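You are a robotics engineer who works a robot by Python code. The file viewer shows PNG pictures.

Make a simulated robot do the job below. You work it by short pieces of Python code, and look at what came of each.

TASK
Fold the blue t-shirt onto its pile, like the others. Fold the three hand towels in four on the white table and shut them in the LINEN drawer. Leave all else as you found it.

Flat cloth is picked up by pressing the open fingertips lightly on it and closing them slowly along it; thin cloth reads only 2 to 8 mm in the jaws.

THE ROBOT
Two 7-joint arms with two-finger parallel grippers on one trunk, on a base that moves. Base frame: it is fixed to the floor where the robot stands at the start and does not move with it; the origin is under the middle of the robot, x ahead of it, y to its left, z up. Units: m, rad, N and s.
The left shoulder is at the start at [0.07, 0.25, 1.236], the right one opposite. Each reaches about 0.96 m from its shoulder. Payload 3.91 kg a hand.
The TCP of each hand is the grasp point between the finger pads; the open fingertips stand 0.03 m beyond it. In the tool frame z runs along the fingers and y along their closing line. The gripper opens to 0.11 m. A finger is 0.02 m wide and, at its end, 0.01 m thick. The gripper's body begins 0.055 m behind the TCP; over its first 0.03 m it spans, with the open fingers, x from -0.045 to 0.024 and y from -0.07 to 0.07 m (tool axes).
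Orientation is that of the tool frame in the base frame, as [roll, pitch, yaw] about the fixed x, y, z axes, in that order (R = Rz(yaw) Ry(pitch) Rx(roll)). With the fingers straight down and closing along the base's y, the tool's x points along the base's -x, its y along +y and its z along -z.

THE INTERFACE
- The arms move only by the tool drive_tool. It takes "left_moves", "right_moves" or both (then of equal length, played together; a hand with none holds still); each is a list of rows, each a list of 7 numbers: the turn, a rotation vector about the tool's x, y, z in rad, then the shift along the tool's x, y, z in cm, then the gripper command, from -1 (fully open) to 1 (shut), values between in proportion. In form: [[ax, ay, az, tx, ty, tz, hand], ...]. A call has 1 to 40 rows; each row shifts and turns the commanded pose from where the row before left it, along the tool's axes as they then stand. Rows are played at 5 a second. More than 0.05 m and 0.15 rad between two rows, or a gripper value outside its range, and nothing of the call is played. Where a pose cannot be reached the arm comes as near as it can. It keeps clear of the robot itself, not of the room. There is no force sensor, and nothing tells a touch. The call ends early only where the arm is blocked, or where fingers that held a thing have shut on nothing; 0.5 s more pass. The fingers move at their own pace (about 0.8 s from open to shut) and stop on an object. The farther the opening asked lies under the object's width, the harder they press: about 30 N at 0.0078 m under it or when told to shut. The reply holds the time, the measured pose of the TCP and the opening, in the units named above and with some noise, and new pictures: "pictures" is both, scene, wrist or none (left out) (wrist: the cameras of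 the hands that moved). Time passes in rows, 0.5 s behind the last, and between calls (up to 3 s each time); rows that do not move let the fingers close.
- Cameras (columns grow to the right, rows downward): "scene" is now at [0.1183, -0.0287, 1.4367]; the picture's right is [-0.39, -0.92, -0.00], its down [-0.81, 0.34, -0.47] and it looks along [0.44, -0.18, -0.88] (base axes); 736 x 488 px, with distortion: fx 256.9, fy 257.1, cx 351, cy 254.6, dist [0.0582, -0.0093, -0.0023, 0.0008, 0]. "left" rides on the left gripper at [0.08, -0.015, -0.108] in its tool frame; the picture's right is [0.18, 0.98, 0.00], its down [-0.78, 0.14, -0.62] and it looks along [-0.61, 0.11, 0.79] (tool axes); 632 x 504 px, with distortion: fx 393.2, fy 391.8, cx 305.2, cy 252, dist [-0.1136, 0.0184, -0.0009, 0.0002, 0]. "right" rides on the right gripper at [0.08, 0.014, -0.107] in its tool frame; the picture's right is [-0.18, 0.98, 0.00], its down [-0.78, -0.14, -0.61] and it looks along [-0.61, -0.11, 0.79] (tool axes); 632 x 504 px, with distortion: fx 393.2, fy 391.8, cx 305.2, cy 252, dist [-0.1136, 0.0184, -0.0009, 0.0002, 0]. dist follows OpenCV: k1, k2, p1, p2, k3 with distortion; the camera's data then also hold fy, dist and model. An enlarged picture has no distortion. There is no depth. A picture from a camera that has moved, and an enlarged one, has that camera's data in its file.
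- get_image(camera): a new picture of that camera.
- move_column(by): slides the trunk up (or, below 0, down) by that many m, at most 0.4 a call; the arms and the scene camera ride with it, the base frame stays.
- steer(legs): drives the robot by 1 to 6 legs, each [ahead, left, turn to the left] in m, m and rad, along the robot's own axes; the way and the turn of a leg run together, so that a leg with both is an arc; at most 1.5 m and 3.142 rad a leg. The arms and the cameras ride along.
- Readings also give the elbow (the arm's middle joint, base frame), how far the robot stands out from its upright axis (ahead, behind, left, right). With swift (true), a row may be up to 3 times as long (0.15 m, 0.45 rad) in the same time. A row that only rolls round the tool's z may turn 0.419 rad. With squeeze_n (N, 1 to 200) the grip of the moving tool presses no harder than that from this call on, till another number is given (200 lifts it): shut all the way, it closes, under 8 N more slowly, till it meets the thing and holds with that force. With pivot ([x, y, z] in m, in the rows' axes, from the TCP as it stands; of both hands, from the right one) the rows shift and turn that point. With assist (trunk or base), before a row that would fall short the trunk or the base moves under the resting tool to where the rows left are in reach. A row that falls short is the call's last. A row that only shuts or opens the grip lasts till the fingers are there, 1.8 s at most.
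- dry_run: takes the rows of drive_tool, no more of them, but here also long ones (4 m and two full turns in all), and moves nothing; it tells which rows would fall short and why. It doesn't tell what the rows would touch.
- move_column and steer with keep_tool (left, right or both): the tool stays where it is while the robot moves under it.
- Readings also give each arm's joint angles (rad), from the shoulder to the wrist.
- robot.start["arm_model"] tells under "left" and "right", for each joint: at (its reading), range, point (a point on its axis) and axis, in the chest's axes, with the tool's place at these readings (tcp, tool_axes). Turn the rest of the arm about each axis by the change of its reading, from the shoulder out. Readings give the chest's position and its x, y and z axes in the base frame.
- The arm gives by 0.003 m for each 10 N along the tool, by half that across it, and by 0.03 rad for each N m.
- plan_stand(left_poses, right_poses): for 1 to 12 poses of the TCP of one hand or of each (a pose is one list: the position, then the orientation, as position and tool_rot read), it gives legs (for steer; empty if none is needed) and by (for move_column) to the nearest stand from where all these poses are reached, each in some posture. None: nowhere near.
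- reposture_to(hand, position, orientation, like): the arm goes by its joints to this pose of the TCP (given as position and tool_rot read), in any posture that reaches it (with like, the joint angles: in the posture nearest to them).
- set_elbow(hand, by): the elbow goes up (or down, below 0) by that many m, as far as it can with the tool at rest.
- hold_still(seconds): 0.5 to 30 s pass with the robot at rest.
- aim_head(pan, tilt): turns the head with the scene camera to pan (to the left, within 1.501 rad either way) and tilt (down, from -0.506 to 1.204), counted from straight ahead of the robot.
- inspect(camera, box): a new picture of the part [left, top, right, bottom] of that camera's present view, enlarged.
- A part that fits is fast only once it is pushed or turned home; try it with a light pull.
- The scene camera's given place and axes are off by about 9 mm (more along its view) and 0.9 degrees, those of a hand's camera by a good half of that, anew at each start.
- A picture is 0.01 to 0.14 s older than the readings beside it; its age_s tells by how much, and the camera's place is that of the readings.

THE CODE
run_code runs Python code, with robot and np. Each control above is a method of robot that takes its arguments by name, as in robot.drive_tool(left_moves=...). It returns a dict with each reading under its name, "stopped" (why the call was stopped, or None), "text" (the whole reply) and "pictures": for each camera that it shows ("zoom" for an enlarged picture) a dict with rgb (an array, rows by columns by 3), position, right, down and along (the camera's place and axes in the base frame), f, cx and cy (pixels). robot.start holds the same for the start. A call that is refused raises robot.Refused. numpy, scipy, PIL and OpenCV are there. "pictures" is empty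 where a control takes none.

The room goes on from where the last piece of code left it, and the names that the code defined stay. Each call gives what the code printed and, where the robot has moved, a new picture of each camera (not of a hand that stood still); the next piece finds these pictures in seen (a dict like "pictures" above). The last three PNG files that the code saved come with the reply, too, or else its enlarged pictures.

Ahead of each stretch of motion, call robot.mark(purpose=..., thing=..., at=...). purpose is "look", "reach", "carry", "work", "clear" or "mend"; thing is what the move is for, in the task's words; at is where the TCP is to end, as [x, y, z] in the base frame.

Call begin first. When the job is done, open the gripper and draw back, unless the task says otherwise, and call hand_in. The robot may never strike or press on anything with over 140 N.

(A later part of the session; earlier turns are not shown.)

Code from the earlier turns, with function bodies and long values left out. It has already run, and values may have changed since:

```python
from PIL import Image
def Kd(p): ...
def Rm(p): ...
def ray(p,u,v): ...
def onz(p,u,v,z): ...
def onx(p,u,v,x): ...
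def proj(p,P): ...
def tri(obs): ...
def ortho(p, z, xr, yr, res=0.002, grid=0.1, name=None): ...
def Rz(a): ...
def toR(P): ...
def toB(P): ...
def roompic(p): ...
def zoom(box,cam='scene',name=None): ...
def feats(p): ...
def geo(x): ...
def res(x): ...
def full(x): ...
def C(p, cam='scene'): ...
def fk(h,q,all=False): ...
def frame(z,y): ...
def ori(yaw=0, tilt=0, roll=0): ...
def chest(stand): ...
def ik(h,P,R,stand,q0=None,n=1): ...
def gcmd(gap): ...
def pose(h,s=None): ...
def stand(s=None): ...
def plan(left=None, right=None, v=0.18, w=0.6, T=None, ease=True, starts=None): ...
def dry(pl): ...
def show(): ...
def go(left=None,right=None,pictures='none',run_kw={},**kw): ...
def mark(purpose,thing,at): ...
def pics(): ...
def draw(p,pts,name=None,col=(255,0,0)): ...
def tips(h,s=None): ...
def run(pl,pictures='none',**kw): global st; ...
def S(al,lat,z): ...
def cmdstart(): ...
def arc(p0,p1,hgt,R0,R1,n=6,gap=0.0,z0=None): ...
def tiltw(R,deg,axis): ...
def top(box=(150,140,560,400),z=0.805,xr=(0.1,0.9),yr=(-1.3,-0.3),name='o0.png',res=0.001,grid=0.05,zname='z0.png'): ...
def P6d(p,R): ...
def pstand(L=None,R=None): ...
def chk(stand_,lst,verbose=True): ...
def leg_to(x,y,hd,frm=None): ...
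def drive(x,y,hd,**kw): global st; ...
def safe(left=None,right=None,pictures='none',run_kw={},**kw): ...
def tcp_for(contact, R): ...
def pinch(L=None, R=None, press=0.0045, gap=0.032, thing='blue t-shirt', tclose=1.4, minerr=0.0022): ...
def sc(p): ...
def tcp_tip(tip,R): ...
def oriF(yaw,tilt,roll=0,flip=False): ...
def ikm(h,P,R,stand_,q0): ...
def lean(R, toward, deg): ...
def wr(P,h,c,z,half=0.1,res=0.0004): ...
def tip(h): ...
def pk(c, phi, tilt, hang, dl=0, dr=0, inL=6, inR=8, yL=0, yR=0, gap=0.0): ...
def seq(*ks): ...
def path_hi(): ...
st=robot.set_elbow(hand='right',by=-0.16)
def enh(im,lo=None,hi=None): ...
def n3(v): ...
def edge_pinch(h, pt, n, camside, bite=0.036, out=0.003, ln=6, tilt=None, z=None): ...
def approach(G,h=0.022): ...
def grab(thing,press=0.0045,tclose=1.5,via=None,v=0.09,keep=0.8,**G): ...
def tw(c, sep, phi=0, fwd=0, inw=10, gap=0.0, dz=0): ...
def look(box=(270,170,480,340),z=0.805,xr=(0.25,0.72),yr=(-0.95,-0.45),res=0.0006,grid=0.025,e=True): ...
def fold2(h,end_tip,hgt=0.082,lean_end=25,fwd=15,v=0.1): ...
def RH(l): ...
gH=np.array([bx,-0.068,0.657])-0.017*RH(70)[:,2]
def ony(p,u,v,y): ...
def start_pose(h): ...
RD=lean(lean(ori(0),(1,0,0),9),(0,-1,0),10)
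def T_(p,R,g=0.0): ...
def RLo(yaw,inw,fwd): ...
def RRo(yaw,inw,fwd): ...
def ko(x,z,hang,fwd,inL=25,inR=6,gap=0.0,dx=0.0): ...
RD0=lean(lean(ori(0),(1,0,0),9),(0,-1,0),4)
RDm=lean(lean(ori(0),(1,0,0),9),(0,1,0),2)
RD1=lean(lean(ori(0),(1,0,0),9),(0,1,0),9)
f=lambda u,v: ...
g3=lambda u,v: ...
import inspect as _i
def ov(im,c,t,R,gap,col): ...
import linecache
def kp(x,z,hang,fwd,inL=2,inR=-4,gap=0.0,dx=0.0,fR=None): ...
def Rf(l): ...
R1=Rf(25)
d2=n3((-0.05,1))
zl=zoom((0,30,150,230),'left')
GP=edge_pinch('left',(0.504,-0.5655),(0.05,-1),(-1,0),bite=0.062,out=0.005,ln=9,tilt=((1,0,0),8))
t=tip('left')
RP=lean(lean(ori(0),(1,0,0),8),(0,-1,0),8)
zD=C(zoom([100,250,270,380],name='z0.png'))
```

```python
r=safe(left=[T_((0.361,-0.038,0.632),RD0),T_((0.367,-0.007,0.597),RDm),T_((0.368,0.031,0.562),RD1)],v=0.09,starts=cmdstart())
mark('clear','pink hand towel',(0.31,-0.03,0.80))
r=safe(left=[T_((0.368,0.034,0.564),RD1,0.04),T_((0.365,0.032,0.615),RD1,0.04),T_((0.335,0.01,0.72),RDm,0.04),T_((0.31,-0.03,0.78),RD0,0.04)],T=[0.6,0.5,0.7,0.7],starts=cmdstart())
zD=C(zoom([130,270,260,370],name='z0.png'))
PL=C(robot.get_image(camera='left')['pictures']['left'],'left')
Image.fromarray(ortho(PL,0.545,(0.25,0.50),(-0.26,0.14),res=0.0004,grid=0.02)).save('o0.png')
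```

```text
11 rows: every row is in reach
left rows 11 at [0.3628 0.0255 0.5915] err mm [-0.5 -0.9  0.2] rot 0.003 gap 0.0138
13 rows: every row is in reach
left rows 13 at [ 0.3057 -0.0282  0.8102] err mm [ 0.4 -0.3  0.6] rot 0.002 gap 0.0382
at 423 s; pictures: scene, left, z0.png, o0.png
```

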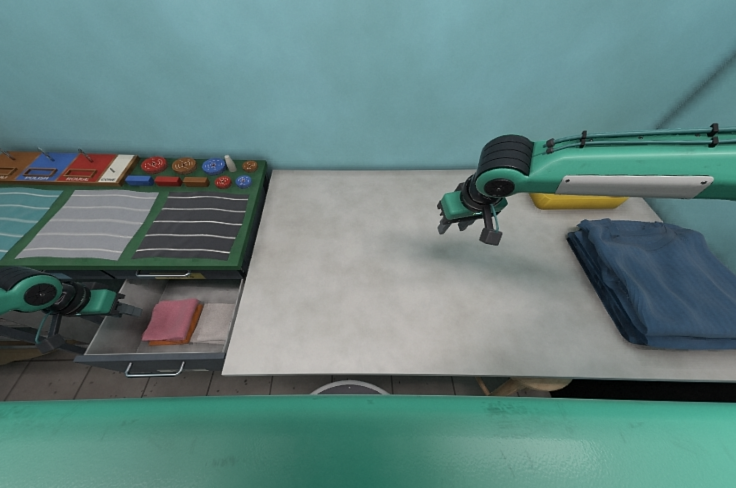

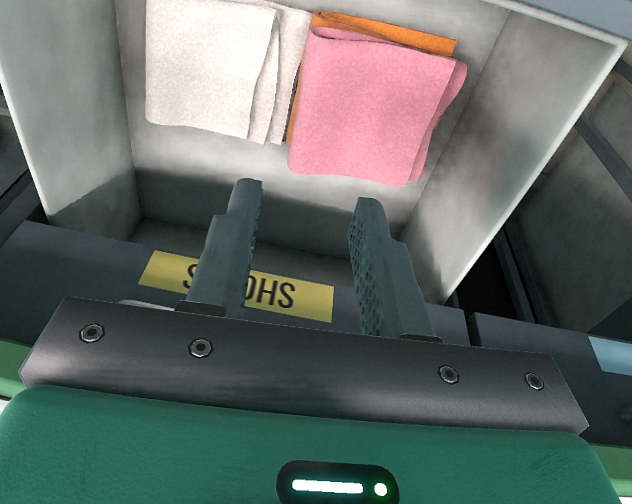

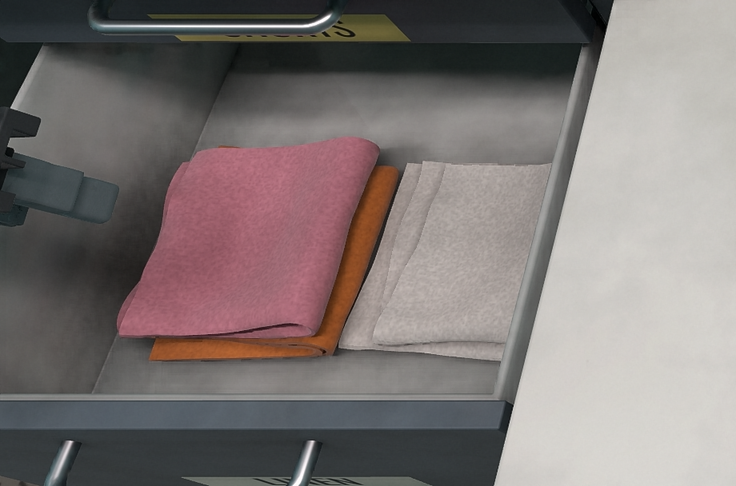

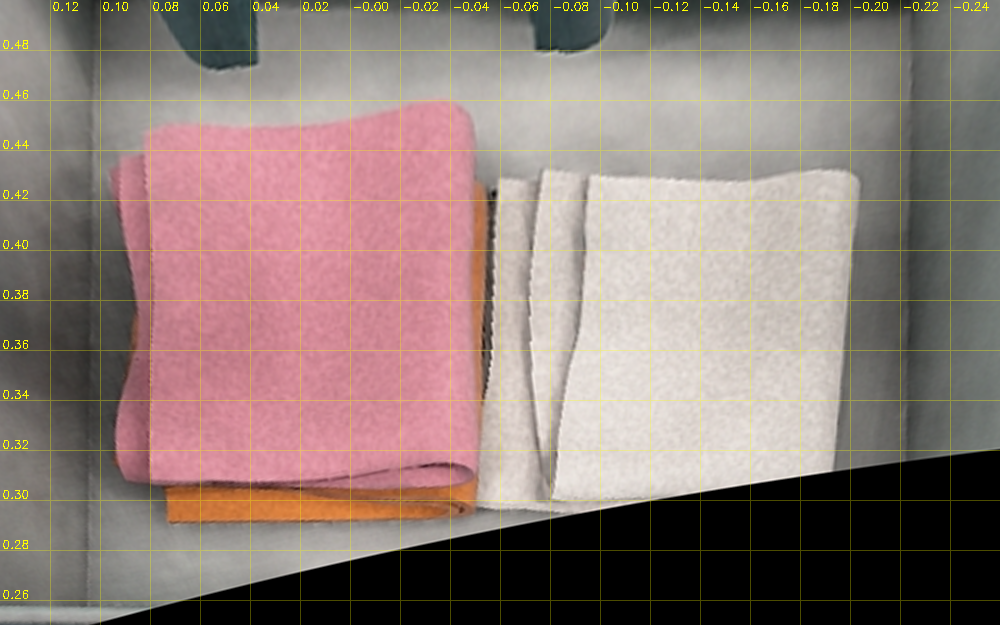

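```python
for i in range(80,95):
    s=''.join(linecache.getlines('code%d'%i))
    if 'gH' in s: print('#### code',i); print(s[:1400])
zH=C(zoom([60,330,240,400],name='z0.png'))
print(gH)
```

```text
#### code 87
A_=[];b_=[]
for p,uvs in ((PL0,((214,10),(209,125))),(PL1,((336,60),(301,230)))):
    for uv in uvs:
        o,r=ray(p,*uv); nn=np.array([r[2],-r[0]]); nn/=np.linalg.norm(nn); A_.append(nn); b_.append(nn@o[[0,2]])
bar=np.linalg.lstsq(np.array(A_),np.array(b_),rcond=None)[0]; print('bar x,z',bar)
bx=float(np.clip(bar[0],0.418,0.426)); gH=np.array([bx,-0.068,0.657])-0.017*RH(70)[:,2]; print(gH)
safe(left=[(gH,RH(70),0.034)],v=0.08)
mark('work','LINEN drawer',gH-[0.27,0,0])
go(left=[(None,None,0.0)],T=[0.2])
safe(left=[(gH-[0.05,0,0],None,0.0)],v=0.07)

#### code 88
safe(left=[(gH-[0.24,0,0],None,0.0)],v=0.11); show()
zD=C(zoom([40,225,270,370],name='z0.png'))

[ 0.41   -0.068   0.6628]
at 423 s; pictures: z0.png
```

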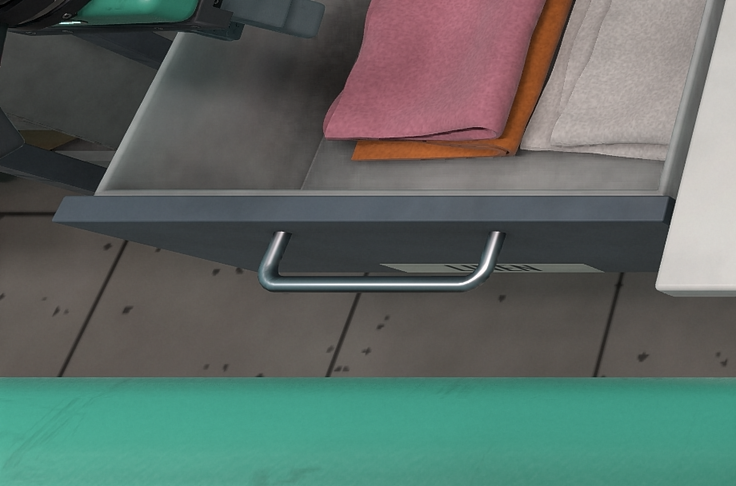

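```python
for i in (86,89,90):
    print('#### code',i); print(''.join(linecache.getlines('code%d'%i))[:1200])
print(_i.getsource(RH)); print(RH(70).round(2))
print('bar',onz(zH,300,284,0.657),onz(zH,450,285,0.657),'posts',onz(zH,283,234,0.657),onz(zH,498,234,0.657),'top',onz(zH,300,221,0.69))
for l in (50,60,70):
    b=np.array([0.186,-0.068,0.657]); g=b-0.017*RH(l)[:,2]
    pl=plan(left=[((0.20,-0.05,0.80),RH(l/2),0.034),(g-0.05*RH(l)[:,2]+[0,0,0.005],RH(l),0.034),(g,RH(l),0.034)],v=0.15); print(l); dry(pl)
```

```text
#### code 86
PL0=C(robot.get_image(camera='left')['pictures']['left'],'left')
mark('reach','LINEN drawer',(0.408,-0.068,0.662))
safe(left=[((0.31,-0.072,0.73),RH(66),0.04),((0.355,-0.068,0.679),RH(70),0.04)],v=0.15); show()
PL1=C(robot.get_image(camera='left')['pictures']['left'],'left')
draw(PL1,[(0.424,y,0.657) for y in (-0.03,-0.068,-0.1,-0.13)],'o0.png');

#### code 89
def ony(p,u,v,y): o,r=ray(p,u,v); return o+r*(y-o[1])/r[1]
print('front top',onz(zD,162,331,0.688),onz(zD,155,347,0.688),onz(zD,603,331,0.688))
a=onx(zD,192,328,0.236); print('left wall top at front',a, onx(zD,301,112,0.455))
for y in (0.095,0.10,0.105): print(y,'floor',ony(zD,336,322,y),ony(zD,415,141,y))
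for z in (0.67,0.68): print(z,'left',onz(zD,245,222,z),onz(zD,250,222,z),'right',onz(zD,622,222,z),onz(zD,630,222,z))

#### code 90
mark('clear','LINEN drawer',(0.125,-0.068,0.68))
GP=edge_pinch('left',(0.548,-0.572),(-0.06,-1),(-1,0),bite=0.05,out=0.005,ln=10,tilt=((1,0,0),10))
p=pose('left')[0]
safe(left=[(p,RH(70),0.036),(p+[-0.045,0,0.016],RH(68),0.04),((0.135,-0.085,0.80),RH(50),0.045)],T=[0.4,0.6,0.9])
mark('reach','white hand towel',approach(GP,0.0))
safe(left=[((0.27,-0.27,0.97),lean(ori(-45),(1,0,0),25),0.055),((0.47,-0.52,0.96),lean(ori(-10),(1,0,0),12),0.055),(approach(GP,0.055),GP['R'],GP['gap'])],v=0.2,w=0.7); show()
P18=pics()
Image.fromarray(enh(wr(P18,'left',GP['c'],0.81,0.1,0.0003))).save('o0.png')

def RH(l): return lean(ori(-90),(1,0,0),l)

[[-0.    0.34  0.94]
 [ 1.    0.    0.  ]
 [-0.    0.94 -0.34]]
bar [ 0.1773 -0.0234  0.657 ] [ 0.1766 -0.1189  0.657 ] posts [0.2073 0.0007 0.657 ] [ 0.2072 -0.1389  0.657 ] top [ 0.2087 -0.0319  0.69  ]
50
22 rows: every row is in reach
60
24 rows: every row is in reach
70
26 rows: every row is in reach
at 423 s; pictures: scene
```

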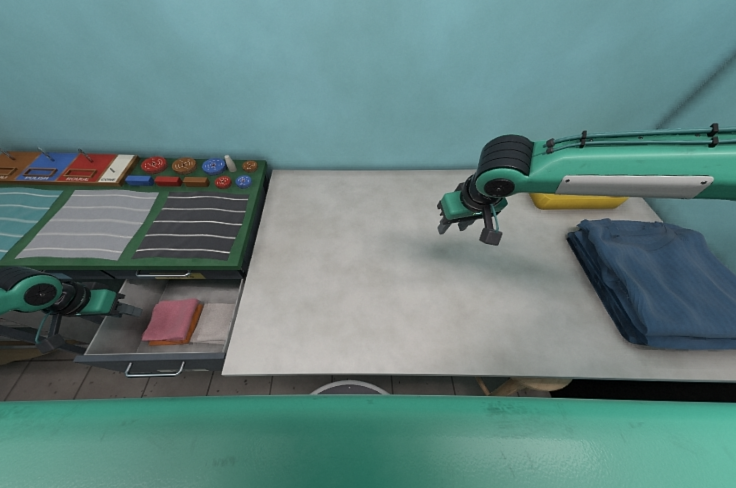

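```python
g0=gH-[0.24,0,0]
mark('reach','LINEN drawer',g0)
r=safe(left=[((0.205,-0.055,0.805),lean(ori(-48),(1,0,0),30),0.036),((0.125,-0.068,0.735),lean(ori(-84),(1,0,0),58),0.036),((0.125,-0.068,0.679),RH(70),0.036),(g0,RH(70),0.036)],v=0.15,w=0.65,starts=cmdstart()); show()
zl=zoom((160,60,470,320),'left','a.png'); zH=C(zoom([60,300,260,400],name='z0.png'))
```

```text
19 rows: every row is in reach
left rows 19 at [ 0.1696 -0.0689  0.6636] err mm [-0.5 -0.9  0.8] rot 0.004 gap 0.0352
left [ 0.1696 -0.0689  0.6636] z [ 0.94  0.   -0.34] y [ 0.34 -0.    0.94] gap 0.0352 q [0.372, 1.216, -2.068, 1.557, -1.332, -1.382, 1.267] elb [0.04 0.02 1.09]
right [ 0.4399 -0.8408  0.9804] z [ 0.21  0.   -0.98] y [-0.17  0.98 -0.04] gap 0.0389 q [1.749, 0.935, -1.981, 2.124, 1.309, -1.211, 1.065] elb [ 0.24 -1.16  1.27]
stand [-0.079 -0.599 -0.003  1.234] t 426.8 out [0.55, 0.29, 0.69, 0.64]
at 427 s; pictures: scene, left, a.png, z0.png
```

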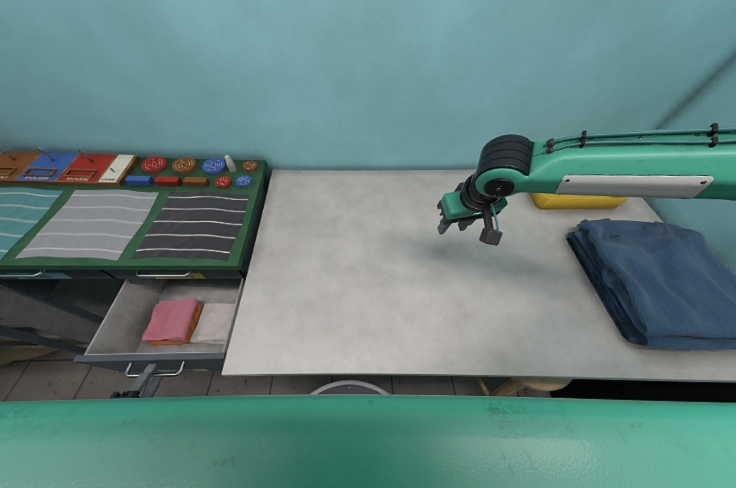

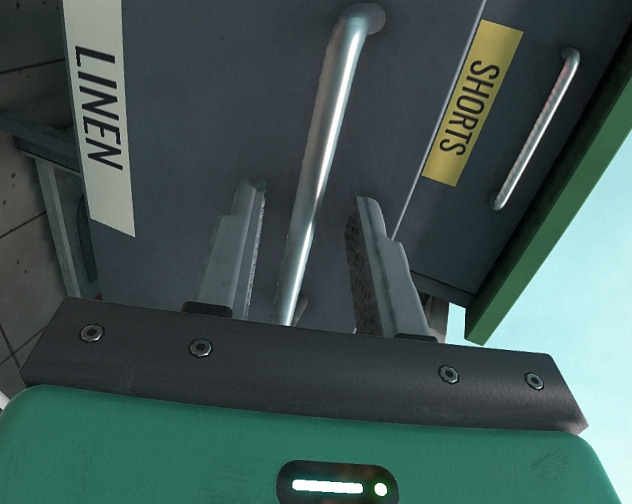

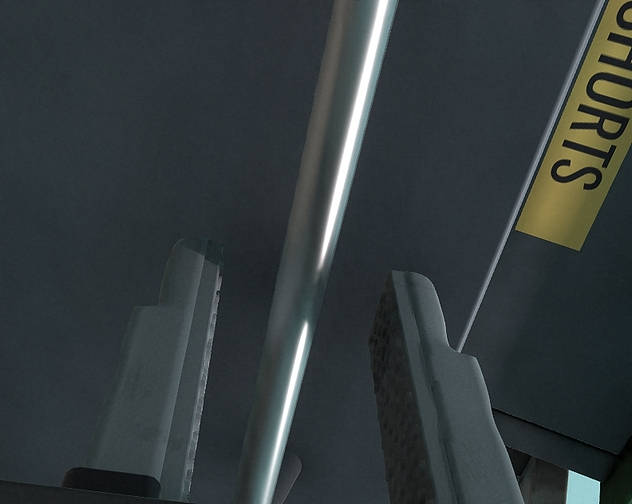

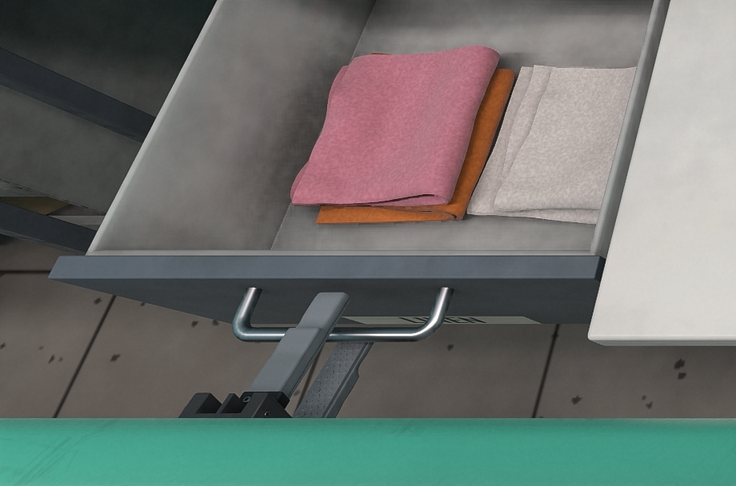

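```python
mark('work','LINEN drawer',gH)
go(left=[(None,None,0.0)],T=[0.2],starts=cmdstart())
r=safe(left=[(gH+[0.002,0,0],None,0.0)],v=0.09,starts=cmdstart()); show()
zl=zoom((300,0,632,360),'left','a.png'); zH=C(zoom([90,235,270,345],name='z0.png'))
```

```text
left rows 1 at [ 0.169  -0.0687  0.6621] err mm [-1.  -0.7 -0.7] rot 0.008 gap 0.0099
16 rows: every row is in reach
left rows 16 at [ 0.4091 -0.0683  0.6632] err mm [-2.9 -0.3  0.4] rot 0.008 gap 0.0099
left [ 0.4091 -0.0683  0.6632] z [ 0.94  0.   -0.35] y [ 0.35 -0.    0.94] gap 0.0099 q [0.7, 1.093, -1.96, 1.36, -1.208, -0.93, 1.274] elb [ 0.12 -0.    1.08]
right [ 0.439  -0.8414  0.9807] z [ 0.21  0.   -0.98] y [-0.17  0.99 -0.04] gap 0.0389 q [1.749, 0.937, -1.981, 2.126, 1.306, -1.21, 1.066] elb [ 0.24 -1.16  1.27]
stand [-0.079 -0.599 -0.001  1.235] t 430.9 out [0.55, 0.29, 0.67, 0.64]
at 431 s; pictures: scene, left, a.png, z0.png
```

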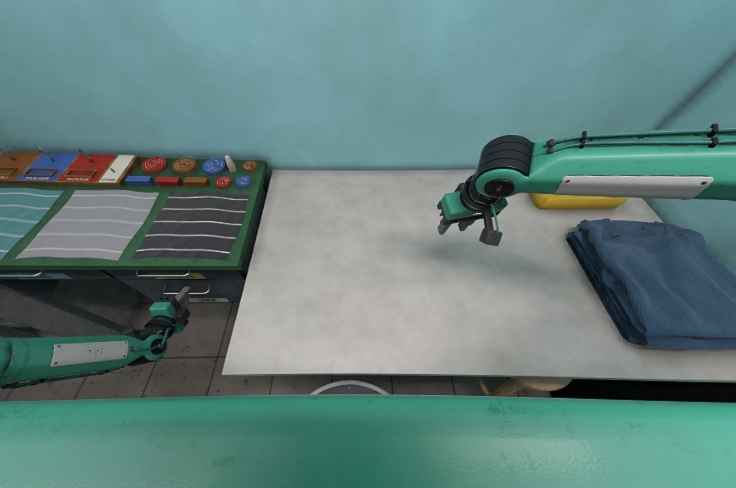

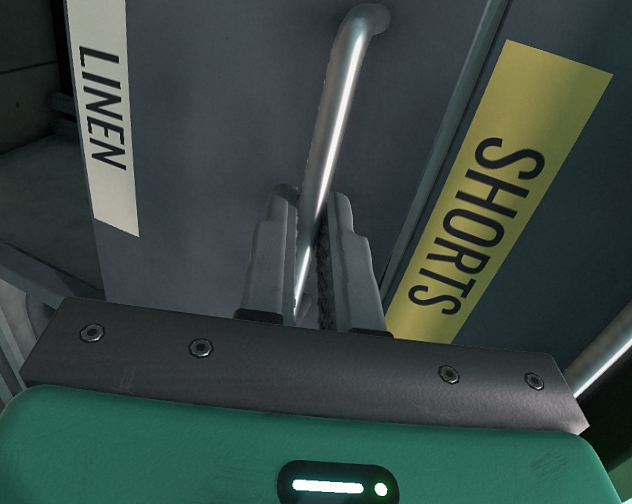

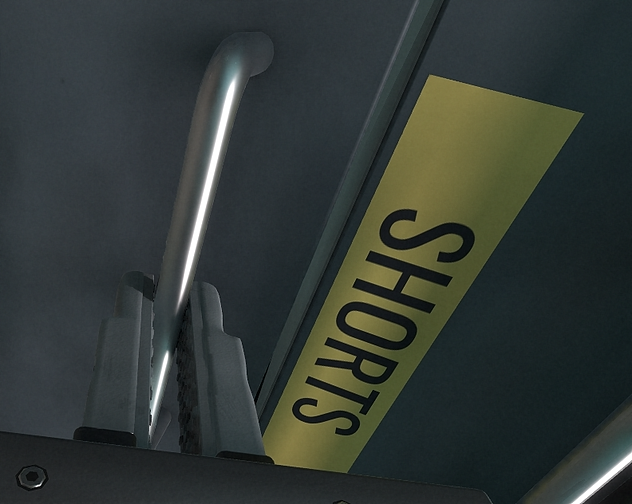

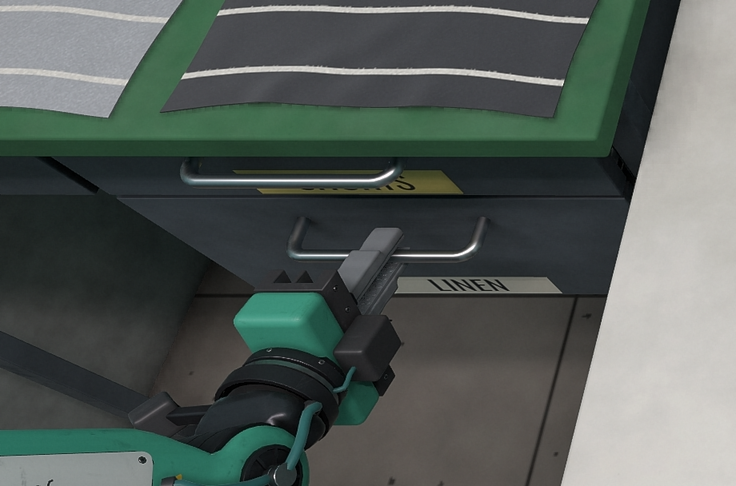

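```python
mark('clear','LINEN drawer',(0.25,-0.08,0.74))
r=safe(left=[(gH+[0.0005,0,0],RH(70),0.04),(gH+[-0.05,0,0.017],RH(70),0.06),((0.25,-0.08,0.74),RH(62),0.10)],T=[0.5,0.6,1.1],starts=cmdstart()); show()
zH=C(zoom([110,255,260,320],name='z0.png'))
zS=C(zoom([540,150,736,370],name='z1.png'))
zB=C(zoom([0,140,290,290],name='z2.png'))
```

```text
11 rows: every row is in reach
left rows 11 at [ 0.2498 -0.0805  0.7405] err mm [-0.2 -0.5  0.5] rot 0.003 gap 0.0998
left [ 0.2498 -0.0805  0.7405] z [ 0.88  0.   -0.47] y [ 0.47 -0.    0.88] gap 0.0998 q [0.586, 1.447, -1.979, 1.861, -1.223, -0.986, 1.077] elb [0.02 0.05 1.17]
right [ 0.4397 -0.841   0.9804] z [ 0.21  0.   -0.98] y [-0.17  0.98 -0.04] gap 0.0389 q [1.749, 0.935, -1.981, 2.122, 1.307, -1.21, 1.066] elb [ 0.24 -1.16  1.27]
stand [-0.079 -0.599 -0.003  1.235] t 434.3 out [0.55, 0.29, 0.72, 0.64]
at 434 s; pictures: scene, left, z0.png, z1.png, z2.png
```

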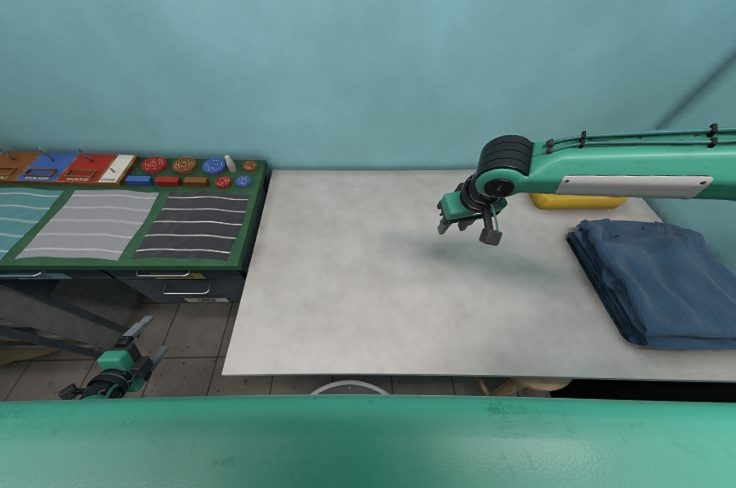

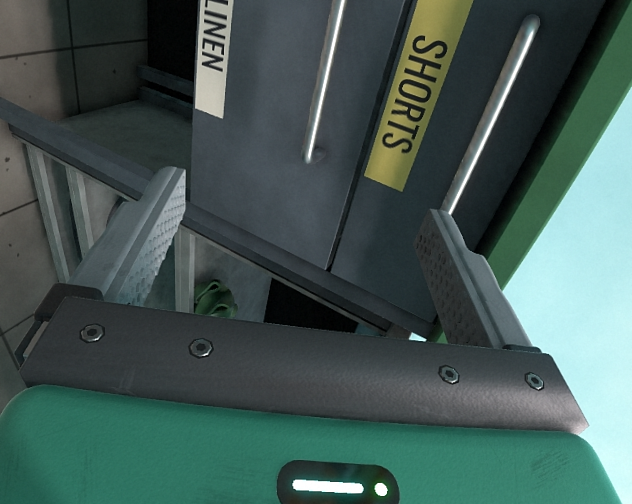

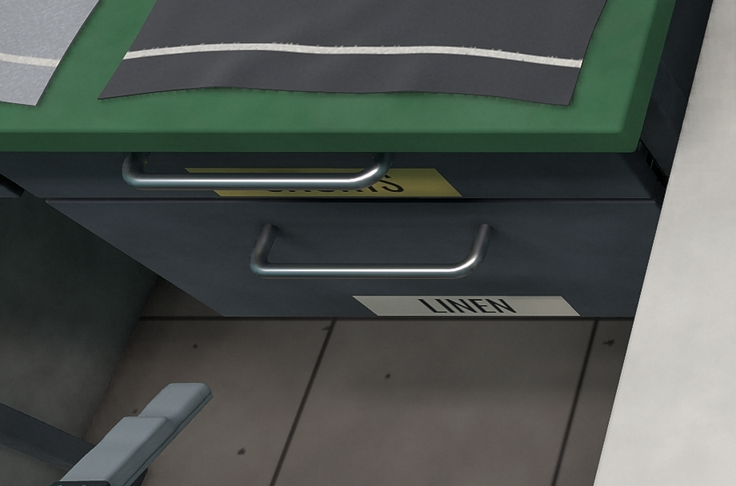

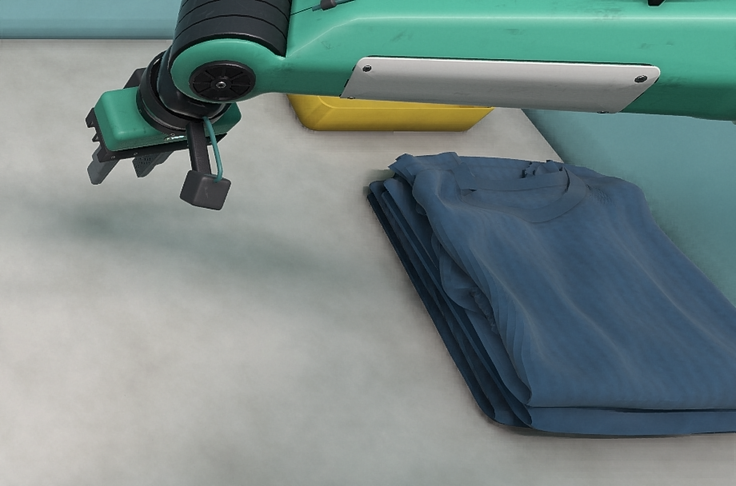

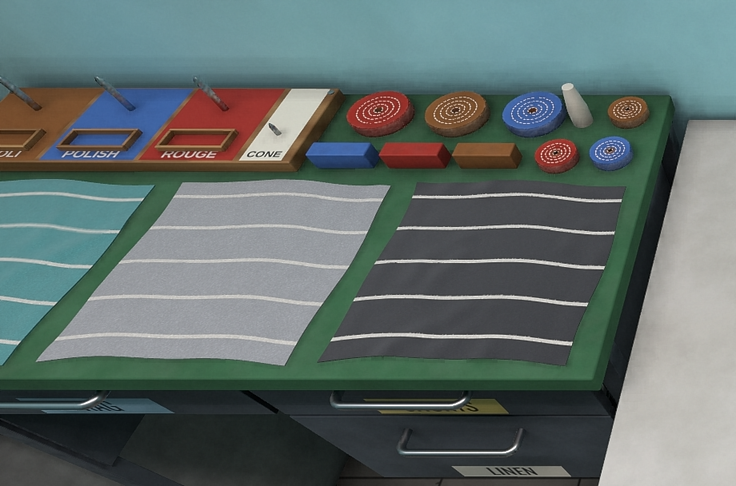

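```python
s0=robot.start['pictures']['scene']['rgb']
Image.fromarray(s0).resize((1472,976),Image.LANCZOS).save('a.png')
z1=zoom((130,185,255,270)); Image.fromarray(z1['rgb']).save('b.png')
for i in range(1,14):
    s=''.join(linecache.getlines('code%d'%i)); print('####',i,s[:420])
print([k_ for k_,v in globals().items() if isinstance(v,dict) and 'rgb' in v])
```

```text
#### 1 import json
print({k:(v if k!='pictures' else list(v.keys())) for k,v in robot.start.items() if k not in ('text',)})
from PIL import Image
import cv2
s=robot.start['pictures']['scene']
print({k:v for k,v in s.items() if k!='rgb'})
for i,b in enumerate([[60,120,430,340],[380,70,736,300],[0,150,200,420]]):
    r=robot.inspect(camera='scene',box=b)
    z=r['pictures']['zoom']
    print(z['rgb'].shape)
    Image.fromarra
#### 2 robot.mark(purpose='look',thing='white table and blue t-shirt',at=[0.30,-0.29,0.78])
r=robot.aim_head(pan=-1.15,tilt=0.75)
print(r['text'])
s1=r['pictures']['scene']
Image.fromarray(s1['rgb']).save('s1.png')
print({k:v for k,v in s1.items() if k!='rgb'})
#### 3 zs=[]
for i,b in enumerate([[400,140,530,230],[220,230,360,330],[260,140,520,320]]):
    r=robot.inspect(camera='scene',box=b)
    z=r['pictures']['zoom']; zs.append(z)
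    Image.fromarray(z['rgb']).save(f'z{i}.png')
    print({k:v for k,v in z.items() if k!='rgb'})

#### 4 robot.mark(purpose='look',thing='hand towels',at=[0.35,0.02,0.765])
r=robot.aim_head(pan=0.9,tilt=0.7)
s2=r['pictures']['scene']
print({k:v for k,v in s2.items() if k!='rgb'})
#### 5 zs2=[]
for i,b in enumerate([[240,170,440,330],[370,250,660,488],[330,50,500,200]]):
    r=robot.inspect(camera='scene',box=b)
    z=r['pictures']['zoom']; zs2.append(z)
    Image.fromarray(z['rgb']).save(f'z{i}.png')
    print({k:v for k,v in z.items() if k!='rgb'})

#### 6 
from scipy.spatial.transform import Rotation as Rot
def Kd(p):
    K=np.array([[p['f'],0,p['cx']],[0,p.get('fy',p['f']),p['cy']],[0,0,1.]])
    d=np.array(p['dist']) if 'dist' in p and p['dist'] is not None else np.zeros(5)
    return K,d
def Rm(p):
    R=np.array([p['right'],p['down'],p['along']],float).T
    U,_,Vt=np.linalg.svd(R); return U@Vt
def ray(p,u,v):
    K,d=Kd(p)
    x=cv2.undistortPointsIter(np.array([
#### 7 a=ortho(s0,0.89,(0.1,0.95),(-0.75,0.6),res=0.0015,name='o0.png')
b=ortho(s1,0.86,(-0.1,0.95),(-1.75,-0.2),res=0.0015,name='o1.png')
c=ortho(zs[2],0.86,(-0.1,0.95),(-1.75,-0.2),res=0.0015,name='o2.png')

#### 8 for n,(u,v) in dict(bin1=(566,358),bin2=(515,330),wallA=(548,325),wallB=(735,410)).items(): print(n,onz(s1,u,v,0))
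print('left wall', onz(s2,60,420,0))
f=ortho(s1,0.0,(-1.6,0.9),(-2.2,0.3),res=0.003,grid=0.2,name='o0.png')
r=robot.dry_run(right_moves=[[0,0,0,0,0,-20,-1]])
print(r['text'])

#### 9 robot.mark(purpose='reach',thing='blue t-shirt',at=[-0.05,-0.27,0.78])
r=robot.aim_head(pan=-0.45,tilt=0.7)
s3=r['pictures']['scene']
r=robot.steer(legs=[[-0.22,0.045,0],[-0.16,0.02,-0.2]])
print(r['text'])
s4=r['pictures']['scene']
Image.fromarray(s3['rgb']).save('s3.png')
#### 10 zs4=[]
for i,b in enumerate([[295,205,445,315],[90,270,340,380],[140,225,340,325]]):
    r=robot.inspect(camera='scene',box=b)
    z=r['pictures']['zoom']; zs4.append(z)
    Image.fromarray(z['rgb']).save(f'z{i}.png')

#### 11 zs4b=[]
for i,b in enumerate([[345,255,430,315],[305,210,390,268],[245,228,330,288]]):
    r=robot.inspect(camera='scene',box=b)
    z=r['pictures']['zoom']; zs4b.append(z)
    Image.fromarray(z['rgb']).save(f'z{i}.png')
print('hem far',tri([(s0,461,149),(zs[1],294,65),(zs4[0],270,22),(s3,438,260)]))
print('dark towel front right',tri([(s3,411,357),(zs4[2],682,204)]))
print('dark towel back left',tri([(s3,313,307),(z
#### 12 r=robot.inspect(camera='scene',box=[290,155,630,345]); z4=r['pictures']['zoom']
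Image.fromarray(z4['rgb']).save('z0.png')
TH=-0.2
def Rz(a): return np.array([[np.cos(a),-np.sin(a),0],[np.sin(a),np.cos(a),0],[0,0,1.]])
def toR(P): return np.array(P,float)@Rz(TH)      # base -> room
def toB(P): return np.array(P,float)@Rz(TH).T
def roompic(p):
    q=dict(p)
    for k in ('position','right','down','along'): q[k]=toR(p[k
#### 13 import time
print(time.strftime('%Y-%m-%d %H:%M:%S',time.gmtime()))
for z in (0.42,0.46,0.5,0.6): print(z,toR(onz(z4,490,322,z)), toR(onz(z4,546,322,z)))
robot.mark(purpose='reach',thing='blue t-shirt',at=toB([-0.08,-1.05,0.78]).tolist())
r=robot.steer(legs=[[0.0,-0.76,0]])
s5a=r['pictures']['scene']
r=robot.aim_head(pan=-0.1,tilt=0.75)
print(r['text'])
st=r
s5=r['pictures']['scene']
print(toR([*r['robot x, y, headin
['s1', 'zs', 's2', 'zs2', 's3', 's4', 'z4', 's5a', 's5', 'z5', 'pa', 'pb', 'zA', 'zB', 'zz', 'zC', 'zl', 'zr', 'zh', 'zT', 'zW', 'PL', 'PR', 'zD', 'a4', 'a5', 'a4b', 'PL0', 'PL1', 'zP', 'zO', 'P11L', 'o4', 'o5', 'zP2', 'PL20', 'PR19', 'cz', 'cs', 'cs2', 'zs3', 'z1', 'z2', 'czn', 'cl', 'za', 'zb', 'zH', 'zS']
at 434 s; pictures: a.png, b.png
```

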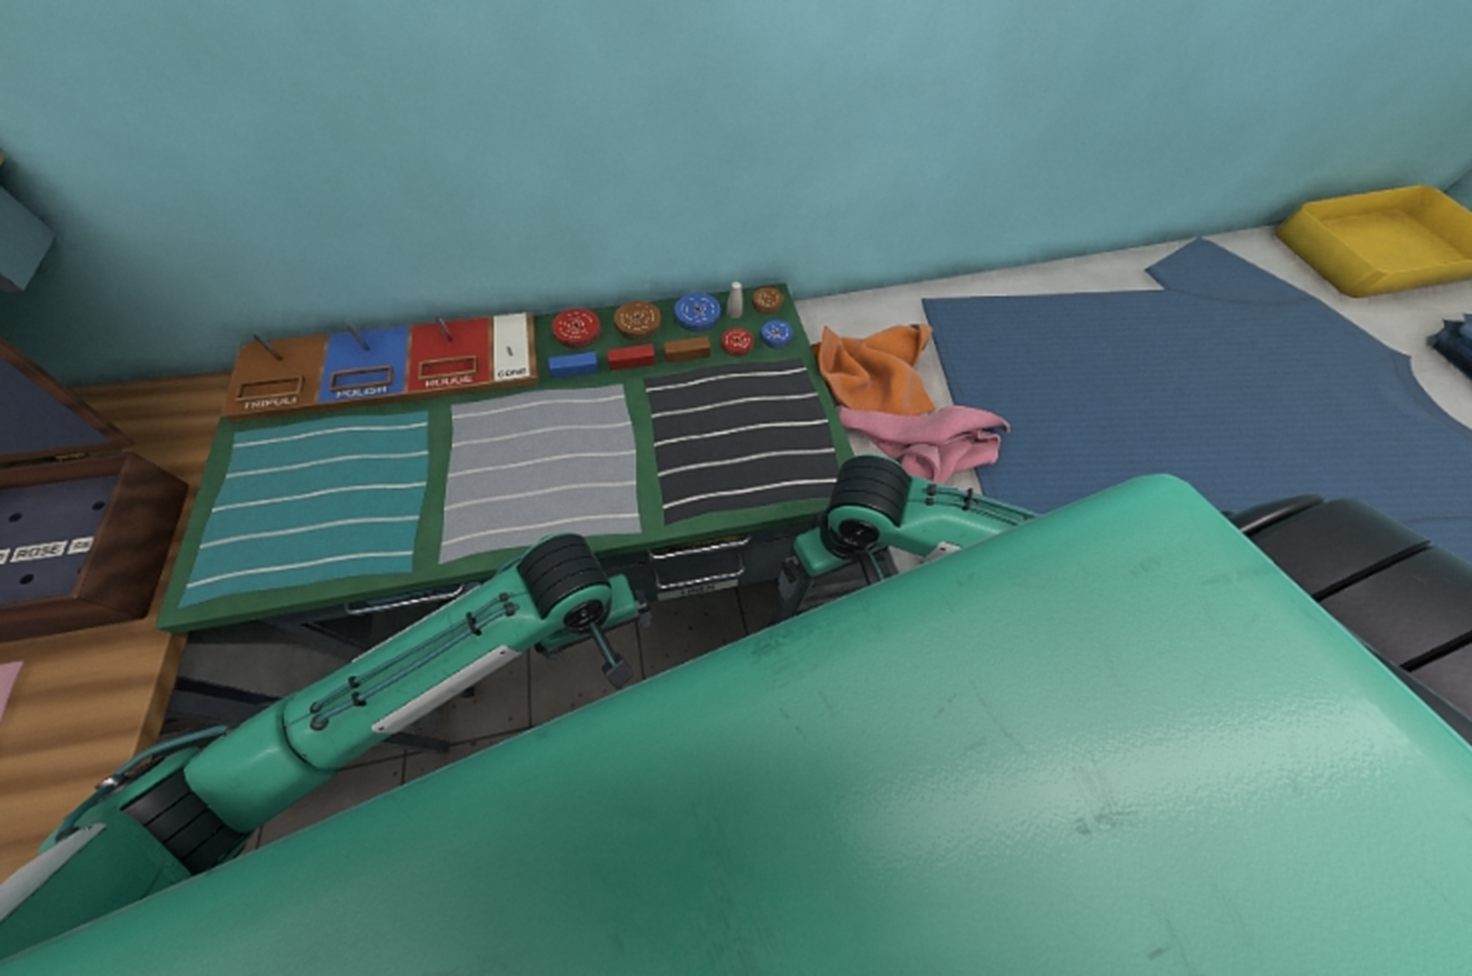

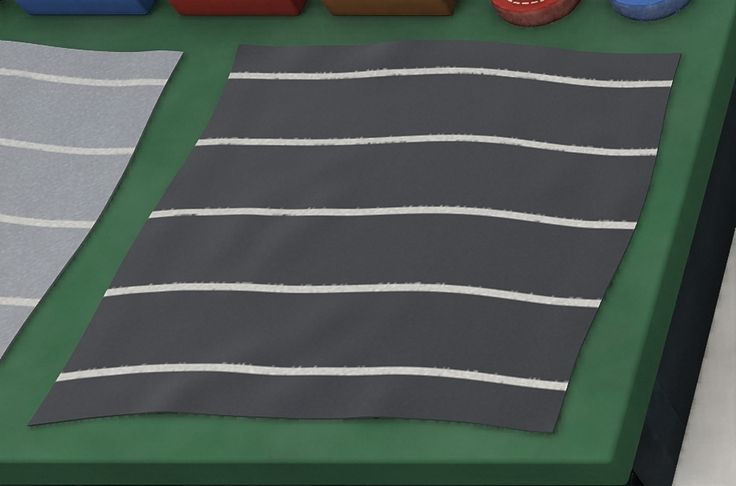

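```python
mark('clear','hand towels',(0.33,-0.86,1.0))
r=safe(right=[((0.33,-0.86,1.0),None,0.10)],v=0.12,starts=cmdstart()); show()
```

```text
7 rows: every row is in reach
right rows 7 at [ 0.3301 -0.861   1.0002] err mm [ 0.1 -1.   0.2] rot 0.001 gap 0.0996
left [ 0.2499 -0.0806  0.7405] z [ 0.88  0.   -0.47] y [ 0.47 -0.    0.88] gap 0.0998 q [0.588, 1.449, -1.979, 1.862, -1.223, -0.984, 1.075] elb [0.02 0.05 1.17]
right [ 0.3301 -0.861   1.0002] z [ 0.21  0.   -0.98] y [-0.17  0.98 -0.04] gap 0.0996 q [1.799, 1.133, -2.0, 2.447, 1.25, -1.304, 1.18] elb [ 0.17 -1.2   1.27]
stand [-0.079 -0.599 -0.003  1.234] t 436.2 out [0.44, 0.29, 0.72, 0.68]
at 436 s; pictures: scene, right
```

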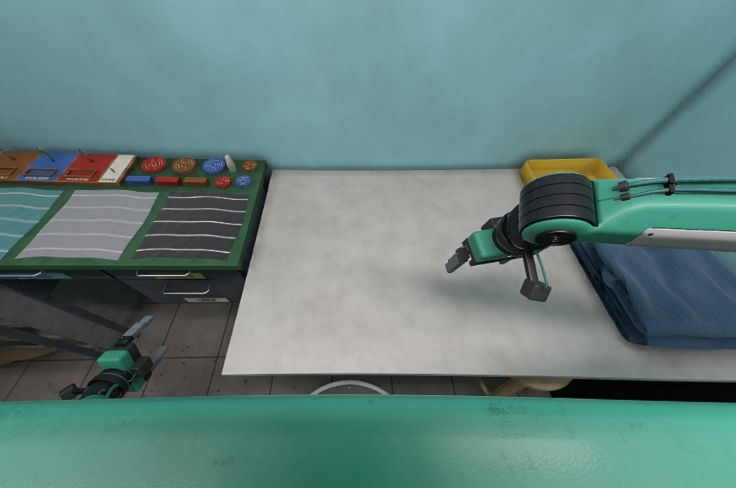

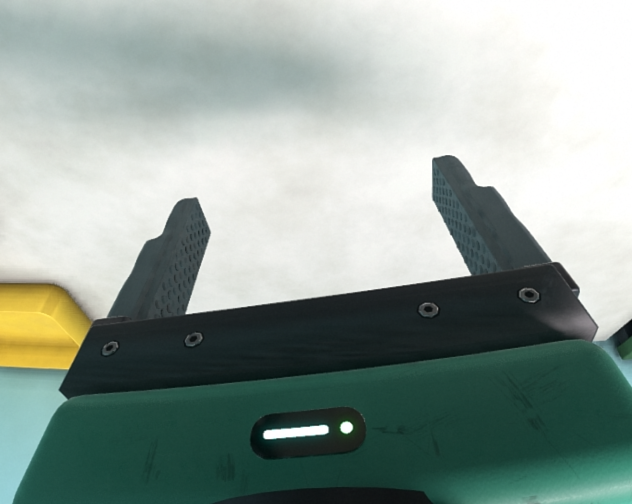

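Request:
hand_in()

```text
Handed in.
```

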